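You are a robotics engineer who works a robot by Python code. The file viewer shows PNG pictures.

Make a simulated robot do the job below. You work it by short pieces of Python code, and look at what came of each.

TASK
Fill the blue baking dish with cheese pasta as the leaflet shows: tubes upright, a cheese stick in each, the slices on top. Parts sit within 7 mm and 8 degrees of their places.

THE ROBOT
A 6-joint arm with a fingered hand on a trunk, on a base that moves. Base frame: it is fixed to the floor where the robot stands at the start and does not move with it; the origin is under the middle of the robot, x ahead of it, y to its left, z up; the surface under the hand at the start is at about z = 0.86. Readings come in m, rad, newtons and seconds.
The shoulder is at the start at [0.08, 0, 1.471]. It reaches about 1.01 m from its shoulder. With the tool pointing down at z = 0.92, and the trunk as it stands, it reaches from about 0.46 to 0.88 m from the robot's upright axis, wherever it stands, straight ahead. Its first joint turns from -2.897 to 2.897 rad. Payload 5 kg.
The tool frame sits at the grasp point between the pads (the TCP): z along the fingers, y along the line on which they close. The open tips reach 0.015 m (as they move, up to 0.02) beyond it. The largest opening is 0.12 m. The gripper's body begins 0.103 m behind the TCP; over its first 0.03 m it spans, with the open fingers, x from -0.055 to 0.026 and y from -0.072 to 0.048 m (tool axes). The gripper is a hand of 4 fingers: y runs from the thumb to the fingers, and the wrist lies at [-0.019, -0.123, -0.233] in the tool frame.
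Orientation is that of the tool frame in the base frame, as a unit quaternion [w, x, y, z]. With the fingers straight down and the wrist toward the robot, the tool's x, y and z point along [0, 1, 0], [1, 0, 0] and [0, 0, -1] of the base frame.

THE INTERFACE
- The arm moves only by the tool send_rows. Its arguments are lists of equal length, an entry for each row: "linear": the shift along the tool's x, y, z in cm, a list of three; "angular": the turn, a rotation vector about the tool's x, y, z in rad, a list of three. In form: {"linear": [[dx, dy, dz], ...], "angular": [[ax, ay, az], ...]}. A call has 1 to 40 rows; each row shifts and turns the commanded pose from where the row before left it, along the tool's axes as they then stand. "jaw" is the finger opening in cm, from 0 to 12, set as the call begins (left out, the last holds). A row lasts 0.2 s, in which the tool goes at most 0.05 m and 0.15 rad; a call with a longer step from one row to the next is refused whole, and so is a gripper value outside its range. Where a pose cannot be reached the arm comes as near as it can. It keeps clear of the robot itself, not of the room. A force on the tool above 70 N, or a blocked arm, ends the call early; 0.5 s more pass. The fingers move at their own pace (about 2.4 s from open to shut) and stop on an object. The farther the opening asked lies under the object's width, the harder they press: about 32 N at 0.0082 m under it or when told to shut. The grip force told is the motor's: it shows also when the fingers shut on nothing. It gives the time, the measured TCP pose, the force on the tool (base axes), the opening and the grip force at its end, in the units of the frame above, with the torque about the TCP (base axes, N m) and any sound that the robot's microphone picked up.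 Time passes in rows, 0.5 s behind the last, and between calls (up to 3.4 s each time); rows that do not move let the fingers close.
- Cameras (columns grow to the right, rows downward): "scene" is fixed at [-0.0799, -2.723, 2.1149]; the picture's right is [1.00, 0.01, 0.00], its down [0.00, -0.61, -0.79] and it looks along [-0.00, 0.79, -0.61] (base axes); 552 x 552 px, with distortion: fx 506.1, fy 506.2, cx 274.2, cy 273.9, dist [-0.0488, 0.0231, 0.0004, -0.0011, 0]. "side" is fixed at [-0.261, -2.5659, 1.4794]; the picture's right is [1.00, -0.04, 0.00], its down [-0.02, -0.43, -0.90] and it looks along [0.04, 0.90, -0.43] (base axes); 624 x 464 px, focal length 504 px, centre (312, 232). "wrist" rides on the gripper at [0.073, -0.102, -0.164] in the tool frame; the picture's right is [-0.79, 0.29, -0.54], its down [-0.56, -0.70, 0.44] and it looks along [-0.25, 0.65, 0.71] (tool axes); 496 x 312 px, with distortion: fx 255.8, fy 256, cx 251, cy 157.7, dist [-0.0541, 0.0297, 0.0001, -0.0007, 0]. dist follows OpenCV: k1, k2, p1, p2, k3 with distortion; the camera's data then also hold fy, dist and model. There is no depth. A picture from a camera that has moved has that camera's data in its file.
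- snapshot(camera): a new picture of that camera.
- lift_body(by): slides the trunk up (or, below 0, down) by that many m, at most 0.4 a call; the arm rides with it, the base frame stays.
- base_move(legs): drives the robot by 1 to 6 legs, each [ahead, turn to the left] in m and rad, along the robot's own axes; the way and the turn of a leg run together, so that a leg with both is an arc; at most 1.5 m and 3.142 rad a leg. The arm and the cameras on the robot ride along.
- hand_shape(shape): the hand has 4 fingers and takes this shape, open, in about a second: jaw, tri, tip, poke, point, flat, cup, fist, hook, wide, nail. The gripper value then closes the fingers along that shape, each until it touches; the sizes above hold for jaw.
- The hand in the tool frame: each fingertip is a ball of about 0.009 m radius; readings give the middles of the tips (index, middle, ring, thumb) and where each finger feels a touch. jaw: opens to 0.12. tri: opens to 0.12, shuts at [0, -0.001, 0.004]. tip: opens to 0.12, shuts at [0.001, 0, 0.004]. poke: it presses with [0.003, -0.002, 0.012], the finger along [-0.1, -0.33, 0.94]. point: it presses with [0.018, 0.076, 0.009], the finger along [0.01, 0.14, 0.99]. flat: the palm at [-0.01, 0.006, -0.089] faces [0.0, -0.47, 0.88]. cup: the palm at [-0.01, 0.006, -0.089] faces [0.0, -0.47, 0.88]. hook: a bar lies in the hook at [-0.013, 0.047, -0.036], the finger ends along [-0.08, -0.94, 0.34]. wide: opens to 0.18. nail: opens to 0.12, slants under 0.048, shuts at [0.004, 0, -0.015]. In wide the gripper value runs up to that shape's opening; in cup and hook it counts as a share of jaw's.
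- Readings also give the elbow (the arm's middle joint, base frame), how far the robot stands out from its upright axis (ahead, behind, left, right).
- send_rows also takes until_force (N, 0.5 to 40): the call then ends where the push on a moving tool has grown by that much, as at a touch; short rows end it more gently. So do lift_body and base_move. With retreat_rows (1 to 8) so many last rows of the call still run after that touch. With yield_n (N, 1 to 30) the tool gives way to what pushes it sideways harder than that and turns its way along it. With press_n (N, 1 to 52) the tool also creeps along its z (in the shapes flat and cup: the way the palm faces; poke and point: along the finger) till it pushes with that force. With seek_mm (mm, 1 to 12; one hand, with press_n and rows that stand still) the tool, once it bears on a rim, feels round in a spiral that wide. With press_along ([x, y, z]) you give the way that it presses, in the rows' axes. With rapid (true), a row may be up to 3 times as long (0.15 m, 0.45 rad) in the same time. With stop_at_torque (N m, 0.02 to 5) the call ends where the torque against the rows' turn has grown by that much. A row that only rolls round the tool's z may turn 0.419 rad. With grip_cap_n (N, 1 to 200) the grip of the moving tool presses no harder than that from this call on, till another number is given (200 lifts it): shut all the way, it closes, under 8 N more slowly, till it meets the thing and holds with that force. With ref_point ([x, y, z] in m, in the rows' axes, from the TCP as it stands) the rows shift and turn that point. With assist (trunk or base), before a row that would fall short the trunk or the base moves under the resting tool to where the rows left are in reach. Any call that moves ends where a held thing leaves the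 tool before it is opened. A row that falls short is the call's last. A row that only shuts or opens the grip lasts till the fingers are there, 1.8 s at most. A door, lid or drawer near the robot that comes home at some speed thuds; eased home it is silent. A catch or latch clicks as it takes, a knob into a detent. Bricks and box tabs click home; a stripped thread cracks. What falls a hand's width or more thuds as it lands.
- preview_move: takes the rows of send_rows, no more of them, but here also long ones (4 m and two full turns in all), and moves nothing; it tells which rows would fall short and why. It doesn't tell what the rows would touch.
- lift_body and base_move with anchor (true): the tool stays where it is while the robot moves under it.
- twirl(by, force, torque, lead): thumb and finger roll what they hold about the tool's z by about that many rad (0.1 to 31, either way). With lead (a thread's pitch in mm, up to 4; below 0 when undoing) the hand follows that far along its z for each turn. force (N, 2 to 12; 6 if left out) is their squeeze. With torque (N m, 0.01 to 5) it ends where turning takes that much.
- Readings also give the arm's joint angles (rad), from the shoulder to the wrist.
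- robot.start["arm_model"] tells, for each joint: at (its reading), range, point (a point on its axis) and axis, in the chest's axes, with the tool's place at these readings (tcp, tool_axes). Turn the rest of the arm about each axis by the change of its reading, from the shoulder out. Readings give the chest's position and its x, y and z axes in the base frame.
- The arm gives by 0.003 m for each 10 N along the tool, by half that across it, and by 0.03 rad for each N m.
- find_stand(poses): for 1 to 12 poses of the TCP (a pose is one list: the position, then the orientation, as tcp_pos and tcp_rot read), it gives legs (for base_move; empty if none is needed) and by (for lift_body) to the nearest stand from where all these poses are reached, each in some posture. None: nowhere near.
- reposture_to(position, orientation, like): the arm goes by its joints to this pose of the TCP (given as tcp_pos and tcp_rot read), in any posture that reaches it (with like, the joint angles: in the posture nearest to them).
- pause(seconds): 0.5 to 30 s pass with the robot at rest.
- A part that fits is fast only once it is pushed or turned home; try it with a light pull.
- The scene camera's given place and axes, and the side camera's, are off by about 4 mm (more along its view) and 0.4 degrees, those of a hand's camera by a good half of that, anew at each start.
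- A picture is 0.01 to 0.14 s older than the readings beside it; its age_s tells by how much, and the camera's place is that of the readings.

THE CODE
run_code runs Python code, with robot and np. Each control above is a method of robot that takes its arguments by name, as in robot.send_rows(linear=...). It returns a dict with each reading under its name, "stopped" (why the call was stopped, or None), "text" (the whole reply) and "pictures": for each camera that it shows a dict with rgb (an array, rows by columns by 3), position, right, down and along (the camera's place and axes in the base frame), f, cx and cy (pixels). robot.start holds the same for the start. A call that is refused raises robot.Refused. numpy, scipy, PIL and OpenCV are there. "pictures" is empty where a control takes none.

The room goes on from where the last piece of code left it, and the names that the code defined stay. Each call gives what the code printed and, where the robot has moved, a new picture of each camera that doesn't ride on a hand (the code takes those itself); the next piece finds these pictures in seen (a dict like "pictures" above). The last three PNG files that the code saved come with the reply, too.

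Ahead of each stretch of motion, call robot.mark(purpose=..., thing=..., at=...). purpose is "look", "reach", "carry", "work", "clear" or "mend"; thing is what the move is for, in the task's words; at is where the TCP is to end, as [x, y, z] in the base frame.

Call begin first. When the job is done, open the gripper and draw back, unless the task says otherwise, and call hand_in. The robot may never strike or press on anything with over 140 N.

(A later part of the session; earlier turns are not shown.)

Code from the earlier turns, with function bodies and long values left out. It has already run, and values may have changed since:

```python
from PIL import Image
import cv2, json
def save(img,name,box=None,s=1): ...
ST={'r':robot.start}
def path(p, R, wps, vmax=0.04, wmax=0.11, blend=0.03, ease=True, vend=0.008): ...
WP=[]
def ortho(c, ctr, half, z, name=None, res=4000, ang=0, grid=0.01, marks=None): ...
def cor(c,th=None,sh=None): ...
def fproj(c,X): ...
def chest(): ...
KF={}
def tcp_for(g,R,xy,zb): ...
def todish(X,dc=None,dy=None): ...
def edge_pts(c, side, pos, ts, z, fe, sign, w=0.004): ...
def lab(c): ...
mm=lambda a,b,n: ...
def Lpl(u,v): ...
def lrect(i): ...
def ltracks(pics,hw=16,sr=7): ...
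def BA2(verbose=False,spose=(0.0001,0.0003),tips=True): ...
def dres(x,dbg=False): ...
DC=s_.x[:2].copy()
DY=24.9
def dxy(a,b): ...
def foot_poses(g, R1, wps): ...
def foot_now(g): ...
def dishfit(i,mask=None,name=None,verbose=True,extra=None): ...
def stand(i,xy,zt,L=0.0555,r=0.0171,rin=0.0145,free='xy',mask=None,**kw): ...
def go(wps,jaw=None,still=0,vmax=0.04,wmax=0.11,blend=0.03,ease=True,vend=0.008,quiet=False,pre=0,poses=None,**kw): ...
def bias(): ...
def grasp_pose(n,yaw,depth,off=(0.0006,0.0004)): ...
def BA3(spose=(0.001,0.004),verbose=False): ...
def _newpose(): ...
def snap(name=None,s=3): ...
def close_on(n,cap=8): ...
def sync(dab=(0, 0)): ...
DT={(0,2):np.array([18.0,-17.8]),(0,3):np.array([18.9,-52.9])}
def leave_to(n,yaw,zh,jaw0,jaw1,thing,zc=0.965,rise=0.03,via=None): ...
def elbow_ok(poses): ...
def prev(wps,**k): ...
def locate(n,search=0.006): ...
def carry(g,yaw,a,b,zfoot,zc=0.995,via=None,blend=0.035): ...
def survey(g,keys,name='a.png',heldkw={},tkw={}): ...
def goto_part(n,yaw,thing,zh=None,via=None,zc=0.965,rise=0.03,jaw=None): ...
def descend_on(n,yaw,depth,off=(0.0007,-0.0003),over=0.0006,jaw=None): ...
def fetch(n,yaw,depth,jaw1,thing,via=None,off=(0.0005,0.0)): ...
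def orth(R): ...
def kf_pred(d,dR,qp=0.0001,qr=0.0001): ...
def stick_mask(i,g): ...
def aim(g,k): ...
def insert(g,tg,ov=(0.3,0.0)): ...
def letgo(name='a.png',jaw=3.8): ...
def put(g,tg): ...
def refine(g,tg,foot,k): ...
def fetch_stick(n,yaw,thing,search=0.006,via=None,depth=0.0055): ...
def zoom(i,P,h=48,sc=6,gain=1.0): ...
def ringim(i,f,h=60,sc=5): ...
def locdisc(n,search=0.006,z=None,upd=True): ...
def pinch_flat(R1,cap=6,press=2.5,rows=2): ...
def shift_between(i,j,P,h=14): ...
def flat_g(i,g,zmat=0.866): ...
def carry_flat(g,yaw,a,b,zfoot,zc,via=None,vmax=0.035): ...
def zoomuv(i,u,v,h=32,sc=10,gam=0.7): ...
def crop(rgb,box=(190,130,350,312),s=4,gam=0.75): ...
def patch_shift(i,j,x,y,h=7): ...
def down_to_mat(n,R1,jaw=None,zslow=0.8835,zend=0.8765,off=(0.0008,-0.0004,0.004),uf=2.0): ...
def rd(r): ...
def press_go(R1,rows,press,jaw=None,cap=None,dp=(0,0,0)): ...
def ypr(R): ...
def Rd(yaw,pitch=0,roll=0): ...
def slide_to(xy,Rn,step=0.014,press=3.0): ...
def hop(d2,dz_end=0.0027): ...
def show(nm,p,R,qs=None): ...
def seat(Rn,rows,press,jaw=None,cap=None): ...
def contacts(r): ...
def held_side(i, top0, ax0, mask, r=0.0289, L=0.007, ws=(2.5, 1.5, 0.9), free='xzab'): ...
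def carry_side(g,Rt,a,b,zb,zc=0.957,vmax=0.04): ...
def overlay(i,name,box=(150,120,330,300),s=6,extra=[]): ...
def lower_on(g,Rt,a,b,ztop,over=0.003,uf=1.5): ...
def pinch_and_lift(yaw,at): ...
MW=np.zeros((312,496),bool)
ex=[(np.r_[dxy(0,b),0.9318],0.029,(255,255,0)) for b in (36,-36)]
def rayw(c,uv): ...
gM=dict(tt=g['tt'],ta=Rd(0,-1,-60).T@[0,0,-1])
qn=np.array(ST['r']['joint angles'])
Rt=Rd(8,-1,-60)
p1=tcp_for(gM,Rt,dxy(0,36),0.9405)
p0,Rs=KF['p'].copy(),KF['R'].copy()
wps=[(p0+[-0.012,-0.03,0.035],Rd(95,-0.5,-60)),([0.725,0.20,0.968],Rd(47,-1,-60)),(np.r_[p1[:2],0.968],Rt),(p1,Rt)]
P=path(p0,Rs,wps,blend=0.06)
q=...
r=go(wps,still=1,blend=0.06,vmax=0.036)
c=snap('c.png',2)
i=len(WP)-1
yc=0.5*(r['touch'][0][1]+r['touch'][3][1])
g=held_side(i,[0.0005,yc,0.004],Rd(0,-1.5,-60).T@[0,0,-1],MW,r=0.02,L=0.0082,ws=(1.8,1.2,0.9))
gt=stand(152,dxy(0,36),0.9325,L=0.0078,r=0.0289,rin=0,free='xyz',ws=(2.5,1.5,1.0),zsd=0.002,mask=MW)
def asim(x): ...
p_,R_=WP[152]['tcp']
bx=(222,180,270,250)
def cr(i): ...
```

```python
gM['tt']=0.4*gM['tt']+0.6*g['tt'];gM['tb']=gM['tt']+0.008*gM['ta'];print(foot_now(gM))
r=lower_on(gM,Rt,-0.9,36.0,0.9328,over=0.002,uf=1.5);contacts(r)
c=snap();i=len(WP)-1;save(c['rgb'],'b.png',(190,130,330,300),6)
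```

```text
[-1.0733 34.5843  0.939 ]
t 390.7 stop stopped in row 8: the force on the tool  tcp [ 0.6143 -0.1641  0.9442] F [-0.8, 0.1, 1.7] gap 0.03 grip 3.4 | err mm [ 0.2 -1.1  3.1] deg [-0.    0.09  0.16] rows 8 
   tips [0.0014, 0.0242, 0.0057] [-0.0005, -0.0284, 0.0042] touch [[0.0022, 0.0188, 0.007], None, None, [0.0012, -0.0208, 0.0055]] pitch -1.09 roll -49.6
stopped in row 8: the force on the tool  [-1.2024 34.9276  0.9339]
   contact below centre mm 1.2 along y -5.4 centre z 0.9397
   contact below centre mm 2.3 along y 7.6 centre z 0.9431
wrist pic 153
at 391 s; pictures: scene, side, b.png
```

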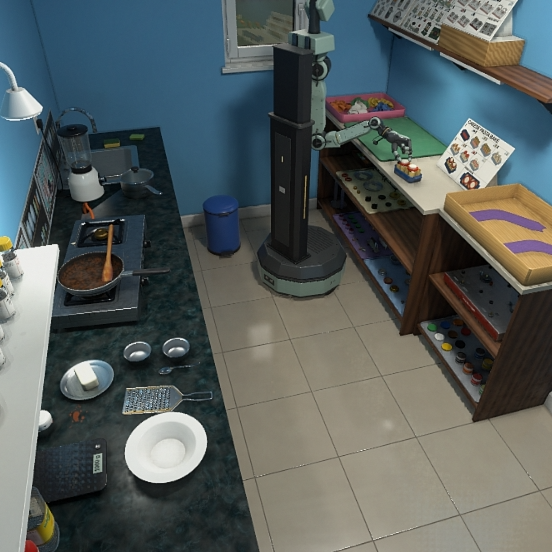

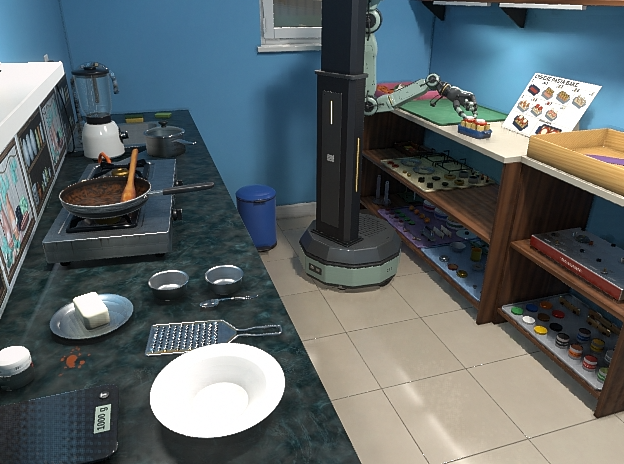

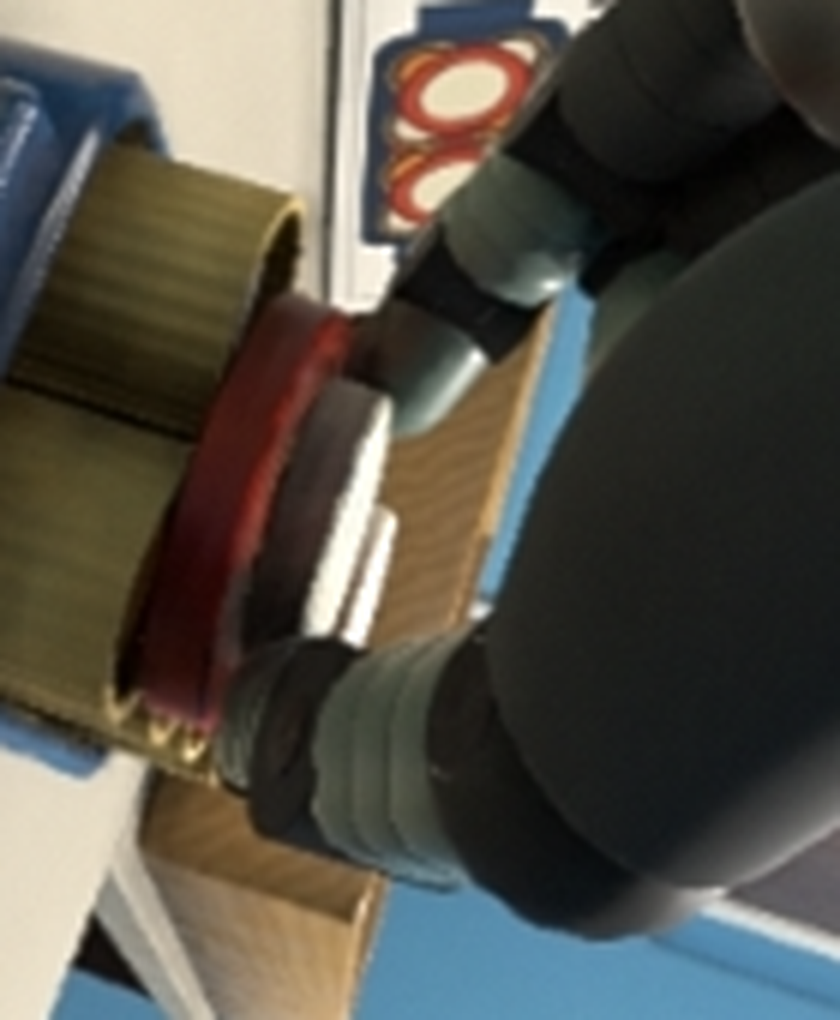

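```python
robot.mark(purpose='clear',thing='white cheese slice',at=[0.55,-0.17,1.05])
r=go([],still=1,jaw=5.2);rd(r)
c=snap();i=len(WP)-1;save(c['rgb'],'b.png',(190,130,330,300),6)
# candidate end poses of the draw-back, seen by the wrist camera
qn=np.array(ST['r']['joint angles']);ch=chest()
pts=np.array([[*dxy(0,36),0.941],[*dxy(0,-36),0.941],[*dxy(45,80),0.90],[*dxy(-45,80),0.90],[*dxy(45,-80),0.90],[*dxy(-45,-80),0.90]])
def camat(p,R):
    c0=cor(WP[-1]);p_,R_=WP[-1]['tcp'];c2=dict(c0);c2['position']=p+R@R_.T@(c0['position']-p_)
    for k in('right','down','along'): c2[k]=R@R_.T@np.array(c0[k])
    return c2
for p,R in [([0.615,-0.164,1.05],Rd(8,-1,-60)),([0.60,-0.14,1.06],Rd(5,-1,-45)),([0.60,-0.14,1.06],Rd(0,-1,-30)),([0.62,-0.14,1.06],Rd(-10,-1,-30)),([0.62,-0.16,1.06],Rd(-10,0,-15))]:
    show(str(p),p,R);c2=camat(np.array(p),R);print('  cam',np.round(c2['position'],3),np.round(fproj(c2,pts)).astype(int).tolist())
```

```text
t 392.2 stop  tcp [ 0.6143 -0.1642  0.9438] F [0.1, -0.01, 0.69] gap 0.0523 grip 0.0 | err mm [ 0.  -0.2 -0.4] deg [0.01 0.16 0.15] rows 1 
   tips [-0.0003, 0.0355, 0.0046] [0.0005, -0.0359, 0.0036] touch None pitch -1.17 roll -49.59
wrist pic 154
[0.615, -0.164, 1.05] q [ 0.96  0.1   0.    2.31 -0.46 -1.33 -0.92] e 0.0 elbow ahead 0.124 elbow [0.22 0.07 0.96] wrist [0.47 0.01 1.19]
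  cam [0.489 0.001 1.069] [[133, 180], [161, 202], [94, 98], [21, 198], [160, 172], [128, 235]]
[0.6, -0.14, 1.06] q [ 0.99  0.21  0.    2.38 -0.34 -1.67 -0.83] e 0.0 elbow ahead 0.148 elbow [0.26 0.05 0.97] wrist [0.47 0.   1.24]
  cam [0.484 0.021 1.125] [[156, 202], [188, 217], [116, 142], [75, 228], [189, 191], [169, 249]]
[0.6, -0.14, 1.06] q [ 1.09  0.33  0.    2.33 -0.18 -1.88 -0.66] e 0.0 elbow ahead 0.159 elbow [0.3  0.03 0.99] wrist [ 0.48 -0.04  1.27]
  cam [0.5   0.009 1.167] [[176, 216], [215, 225], [131, 169], [109, 252], [216, 200], [208, 258]]
[0.62, -0.14, 1.06] q [ 1.    0.38  0.    2.24 -0.36 -1.87 -0.53] e 0.0 elbow ahead 0.181 elbow [0.32 0.03 1.  ] wrist [ 0.52 -0.02  1.27]
  cam [0.547 0.024 1.167] [[170, 228], [212, 225], [115, 185], [106, 273], [211, 194], [208, 253]]
[0.62, -0.16, 1.06] q [ 1.2   0.44  0.    2.2  -0.03 -1.95 -0.4 ] e 0.0 elbow ahead 0.157 elbow [ 0.33 -0.01  1.01] wrist [ 0.51 -0.1   1.29]
  cam [ 0.539 -0.028  1.2  ] [[178, 238], [226, 233], [122, 203], [121, 289], [227, 204], [233, 265]]
at 392 s; pictures: scene, side, b.png
```

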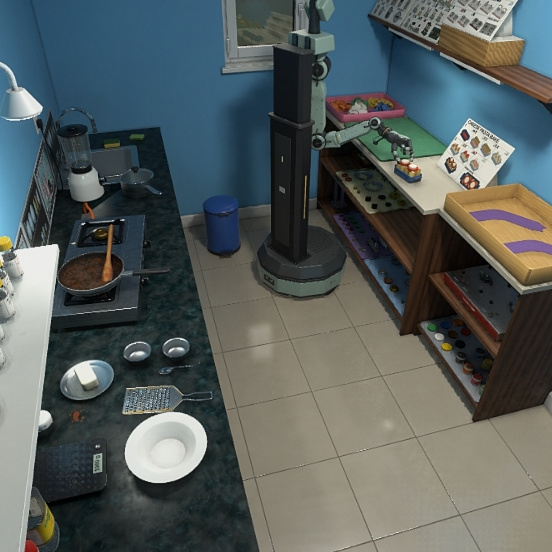

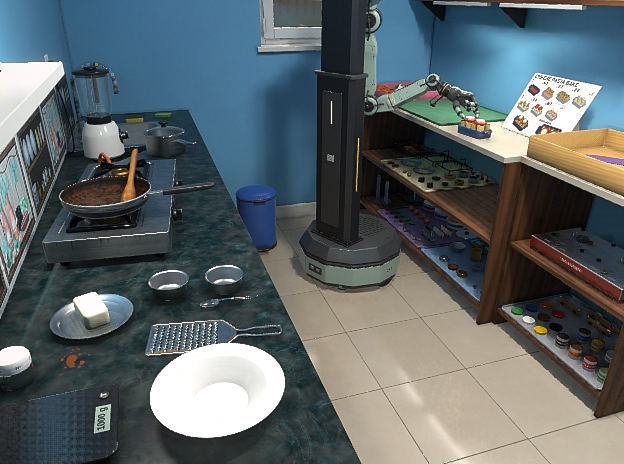

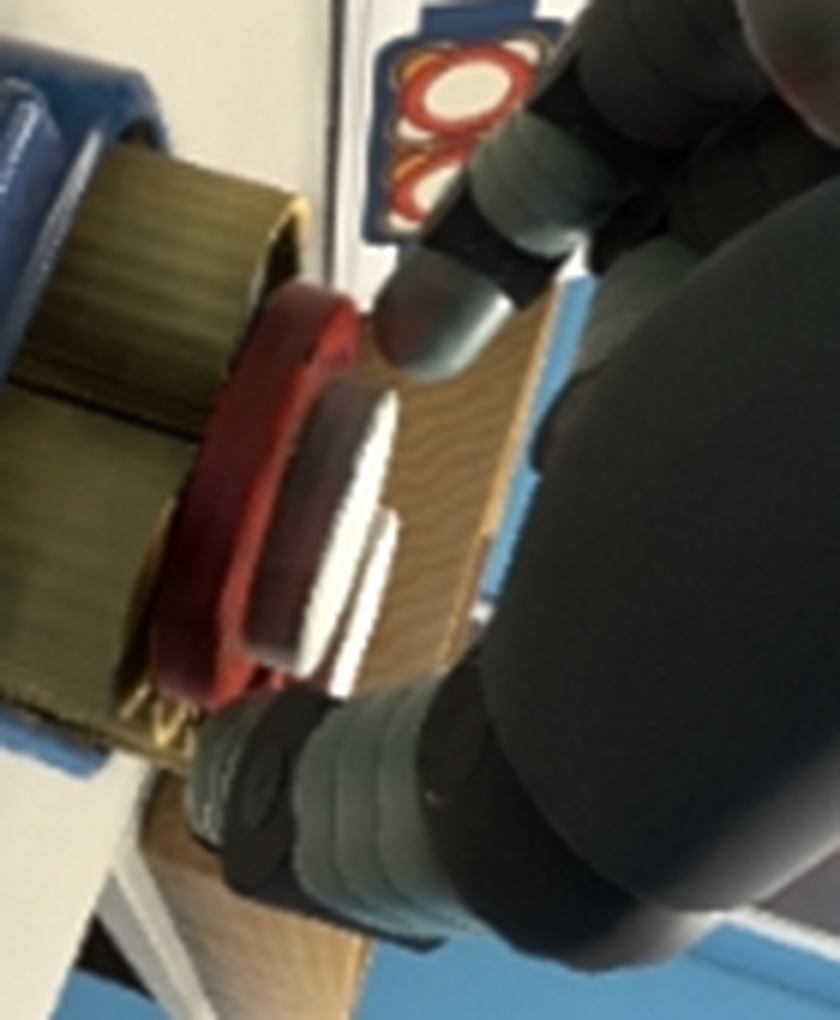

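```python
p0,Rs=KF['p'].copy(),KF['R'].copy()
wps=[(p0+[0,0,0.045],Rs),([0.60,-0.145,1.06],Rd(3,-1,-38))]
assert prev(wps,blend=0.02)
robot.mark(purpose='clear',thing='white cheese slice',at=[0.60,-0.145,1.06])
r=go(wps,still=1,blend=0.02,jaw=6.5);rd(r)
c=snap('c.png',2);i=len(WP)-1
ex2=ex+[(np.r_[dxy(0,36),0.9402],0.02,(255,0,255)),(np.r_[dxy(0,-36),0.9402],0.02,(255,0,255))]
bx=(80,150,240,290)
overlay(i,'a.png',bx,s=7,extra=ex2);save(c['rgb'],'b.png',bx,7)
```

```text
preview 8 every row is in reach elbow 0.092 ik 0.0
t 394.2 stop  tcp [ 0.6006 -0.1449  1.0599] F [-0.1, -0.2, 0.2] gap 0.0627 grip 0.0 | err mm [ 0.6  0.1 -0.1] deg [-0.36 -0.13  0.21] rows 9 
   tips [0.0009, 0.0405, 0.0047] [0.0001, -0.0426, 0.0043] touch None pitch -0.89 roll -35.56
wrist pic 155
at 394 s; pictures: scene, side, c.png, a.png, b.png
```

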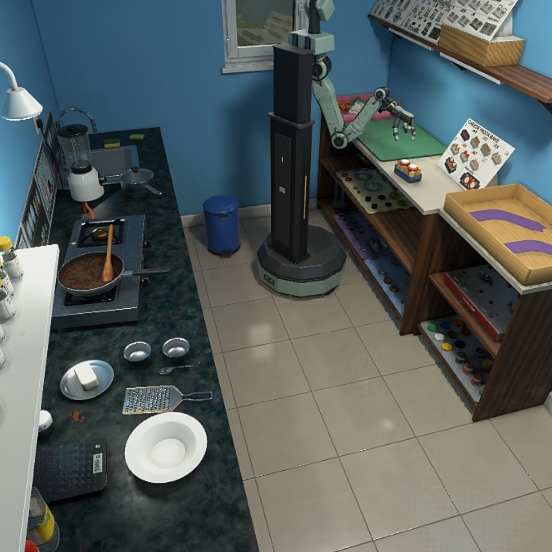

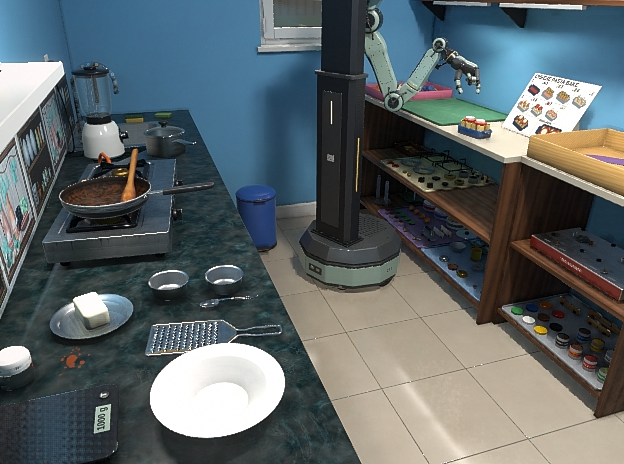

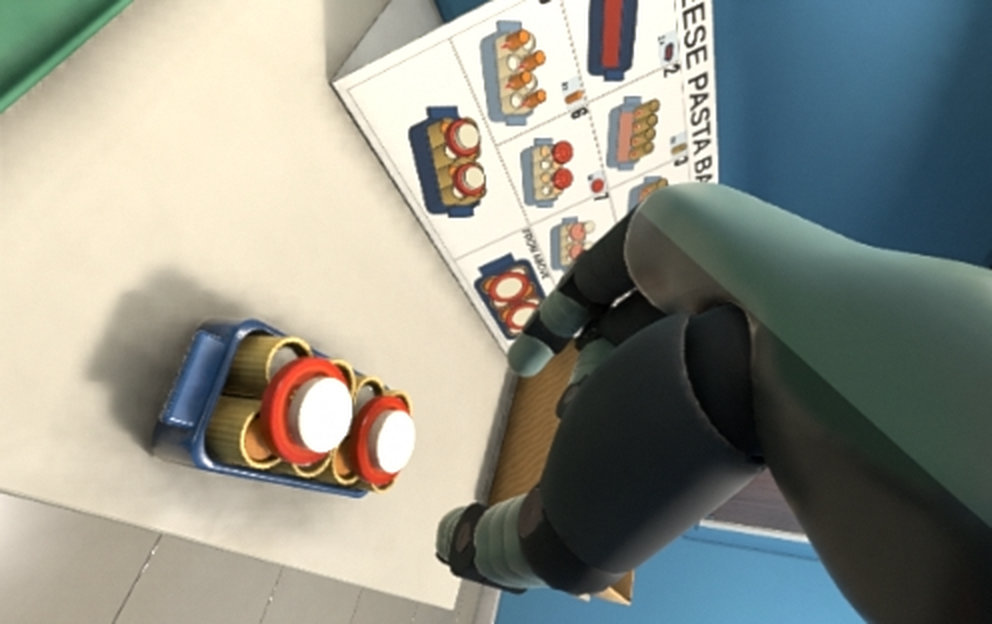

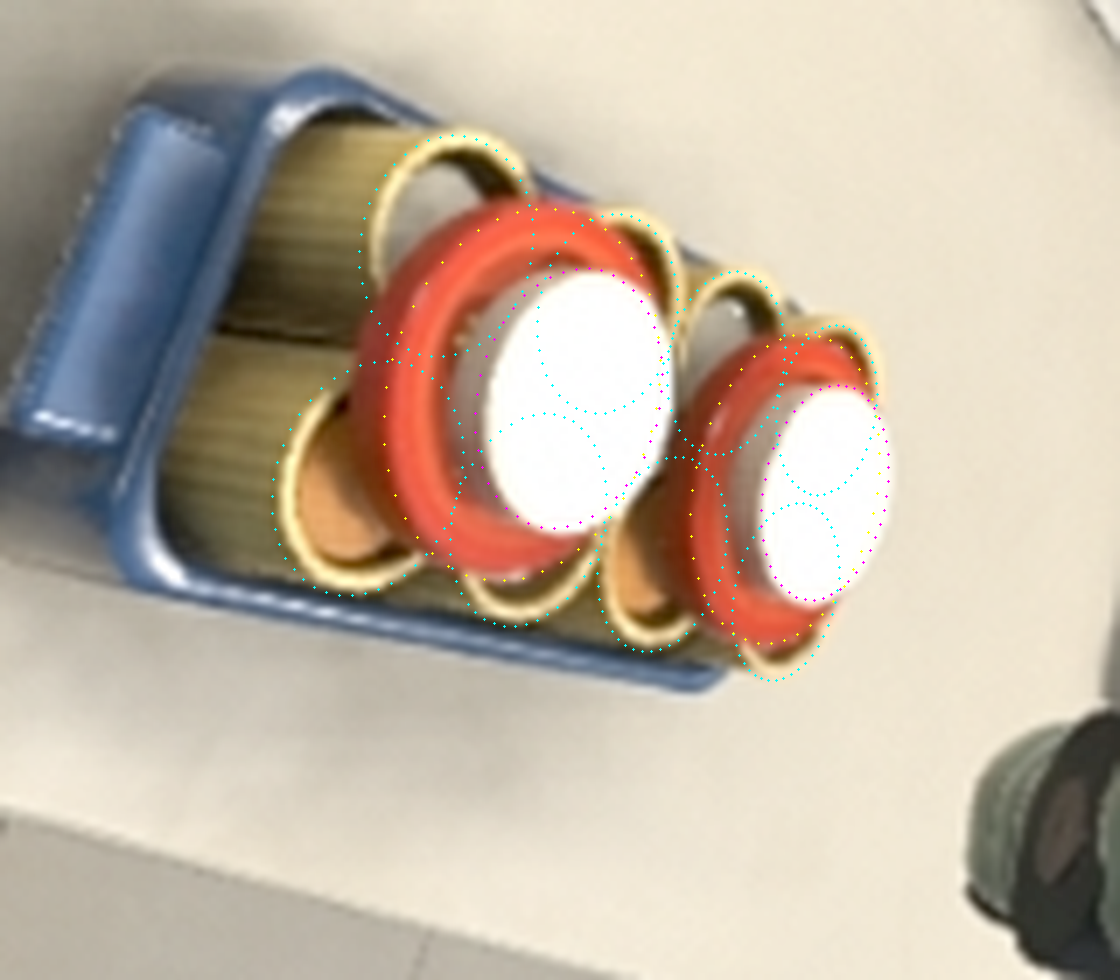

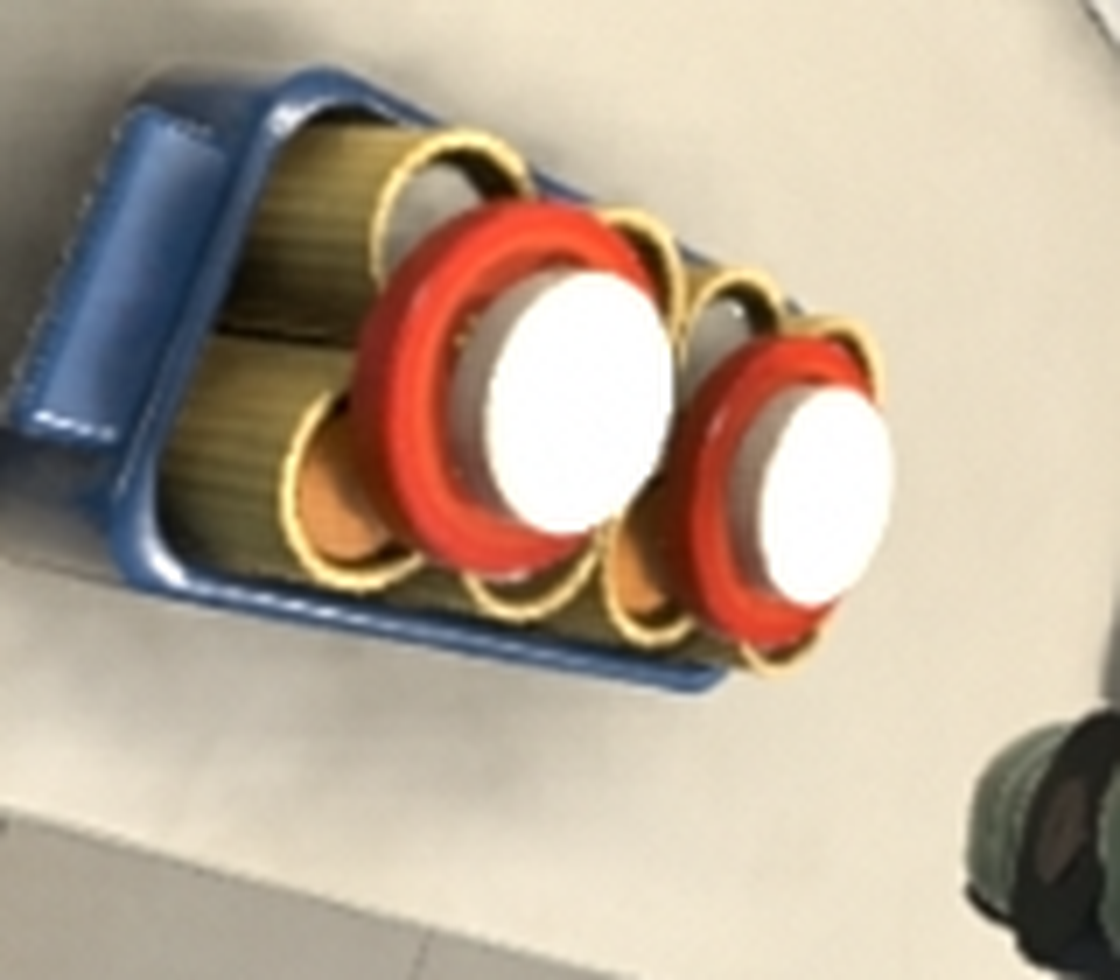

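```python
i=155;ims=[]
for nm,b,z,rr,L in (('tomato L',36,0.9322,0.0289,0.0078),('white L',36,0.9405,0.02,0.008),('tomato R',-36,0.9322,0.0289,0.0078),('white R',-36,0.9405,0.02,0.008)):
    g_=stand(i,dxy(0,b),z,L=L,r=rr,rin=0,free='xy',ws=(2.5,1.5,1.0));print(nm,np.round(todish(g_['top'])[0]*1000,1),g_['n'],round(g_['rms'],2));ims.append(asim(g_['im']))
Image.fromarray(np.vstack([np.hstack(ims[:2]),np.hstack(ims[2:])])).save('a.png')
print(DT)
o1=ortho(cor(WP[i]),DC,(0.06,0.10),0.9235,None,res=5000,ang=DY,grid=0,marks=[(*dxy(a*17.8,b*18),0.0171) for a in(-1,1) for b in(-3,-1,1,3)])
o2=ortho(cor(WP[i]),DC,(0.06,0.10),0.9405,None,res=5000,ang=DY,grid=0,marks=[(*dxy(0,b*36),0.02) for b in(-1,1)])
Image.fromarray(np.vstack([o1,o2])).save('b.png')
sc=robot.snapshot(camera='scene')['pictures']['scene'];sd=robot.snapshot(camera='side')['pictures']['side']
A1=np.array(Image.fromarray(sd['rgb']).crop((440,100,520,160)).resize((720,540),Image.LANCZOS));A2=np.array(Image.fromarray(sc['rgb']).crop((370,140,450,200)).resize((720,540),Image.LANCZOS))
Image.fromarray(np.hstack([A1,A2])).save('c.png')
```

```text
tomato L [ 0.8 36.5] [16, 16, 23, 13, 17] 0.19
white L [-0.  33.9] [16, 16, 21, 23, 20] 0.23
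tomato R [ -0.4 -36.1] [16, 16, 17, 13, 19] 0.21
white R [ -0.6 -35.9] [16, 12, 24, 24, 19] 0.11
{(0, 2): array([ 18.8906, -18.2559]), (0, 3): array([ 18.3839, -52.9281]), (0, 1): array([18.4004, 15.7884]), (0, 0): array([17.889, 53.906]), (1, 0): array([-18.2489,  54.0267]), (1, 1): array([-17.8231,  19.6585]), (1, 2): array([-17.2882, -15.1583]), (1, 3): array([-17.8912, -54.3452])}
at 394 s; pictures: a.png, b.png, c.png
```

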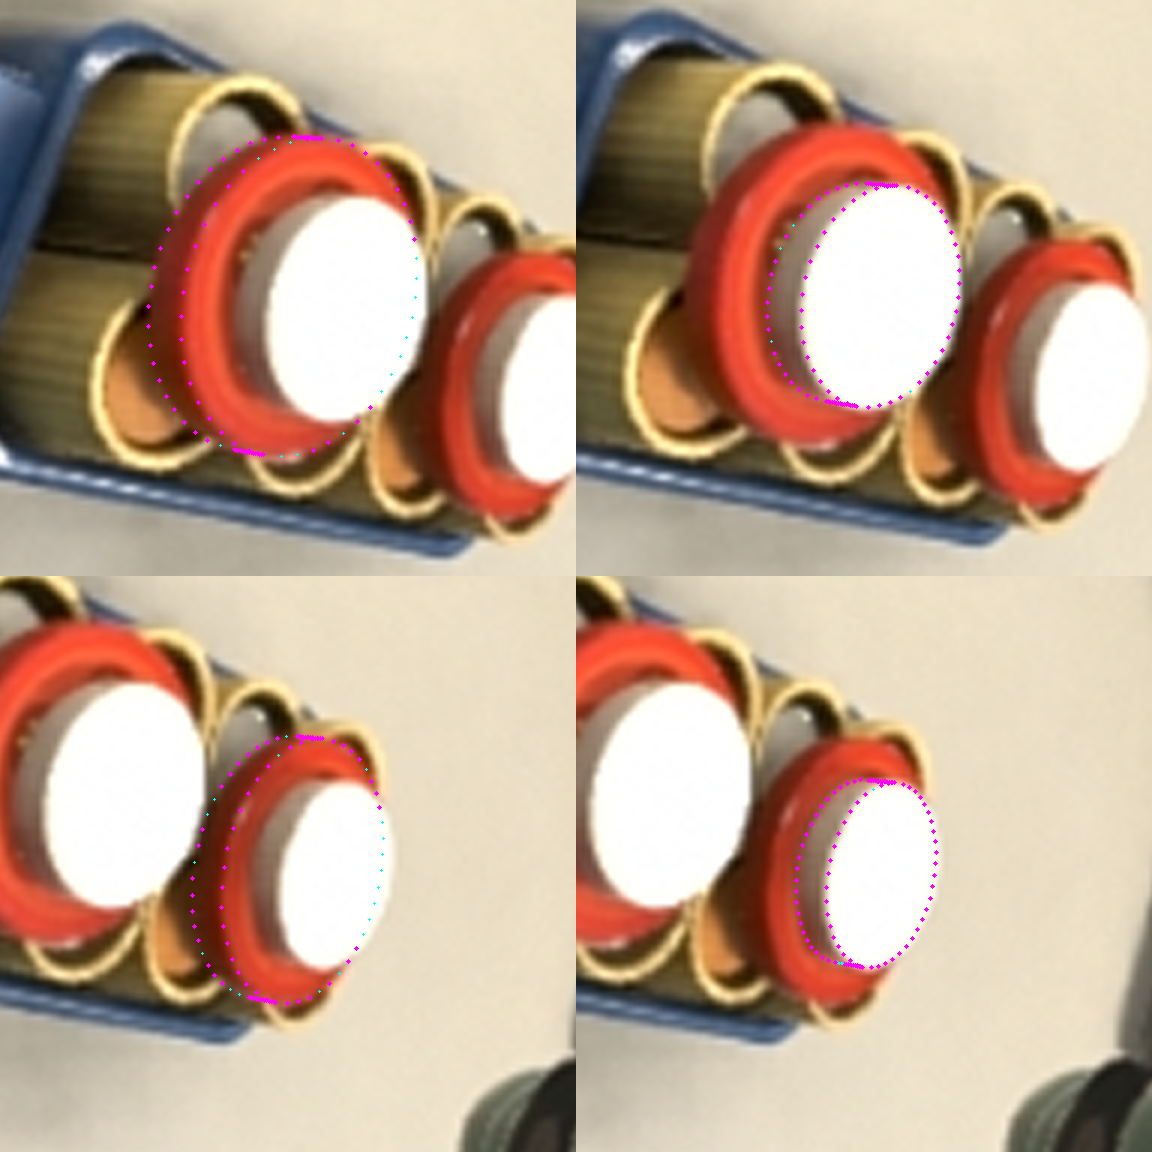

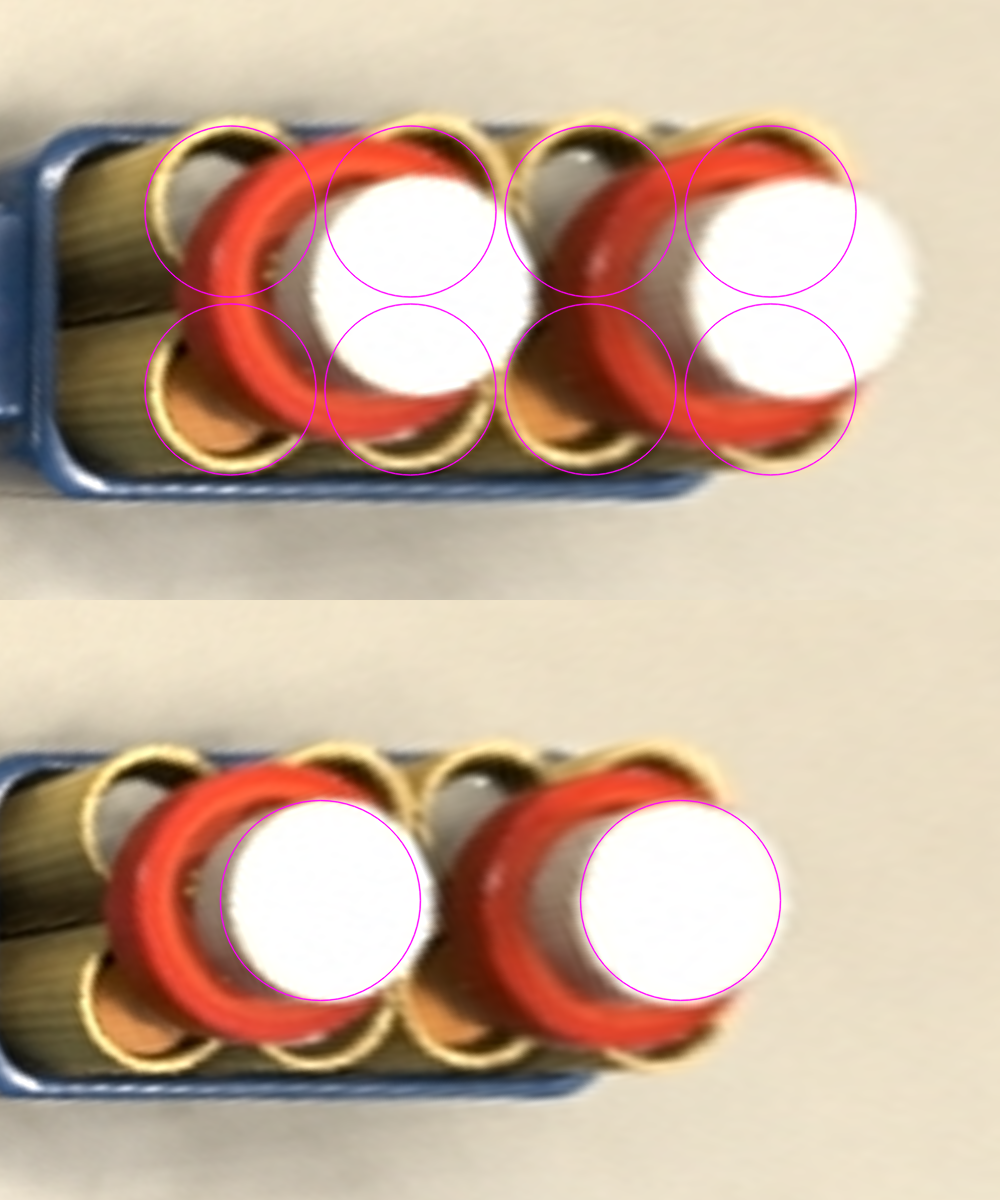

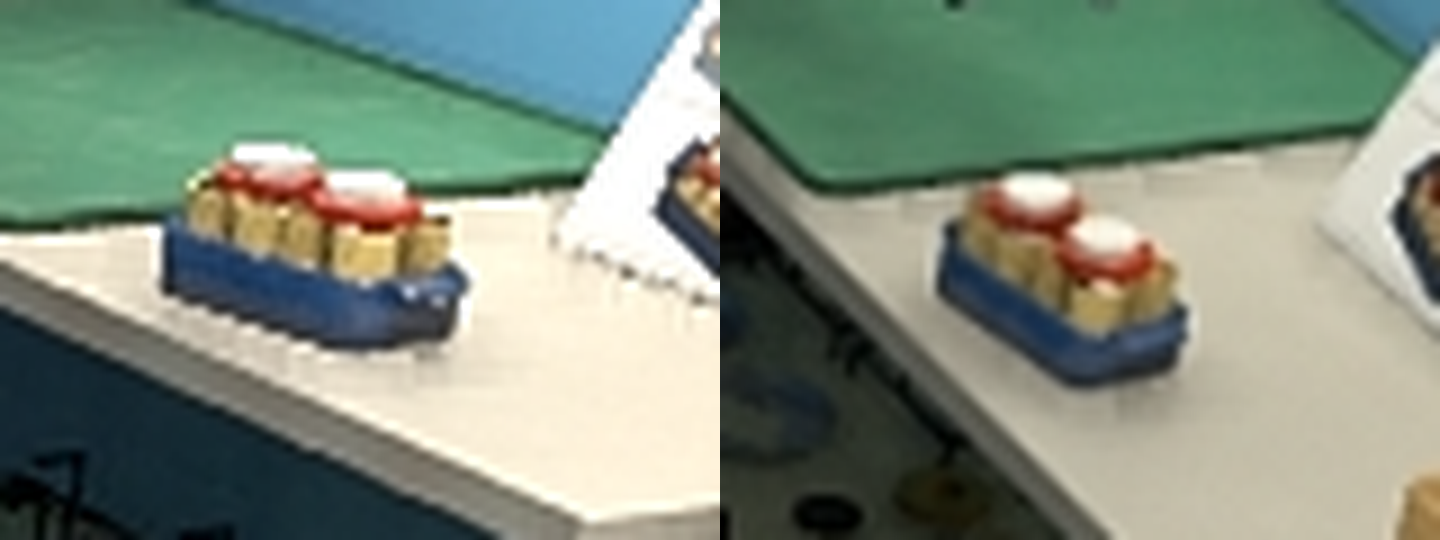

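Request:
hand_in()

```text
Handed in.
```

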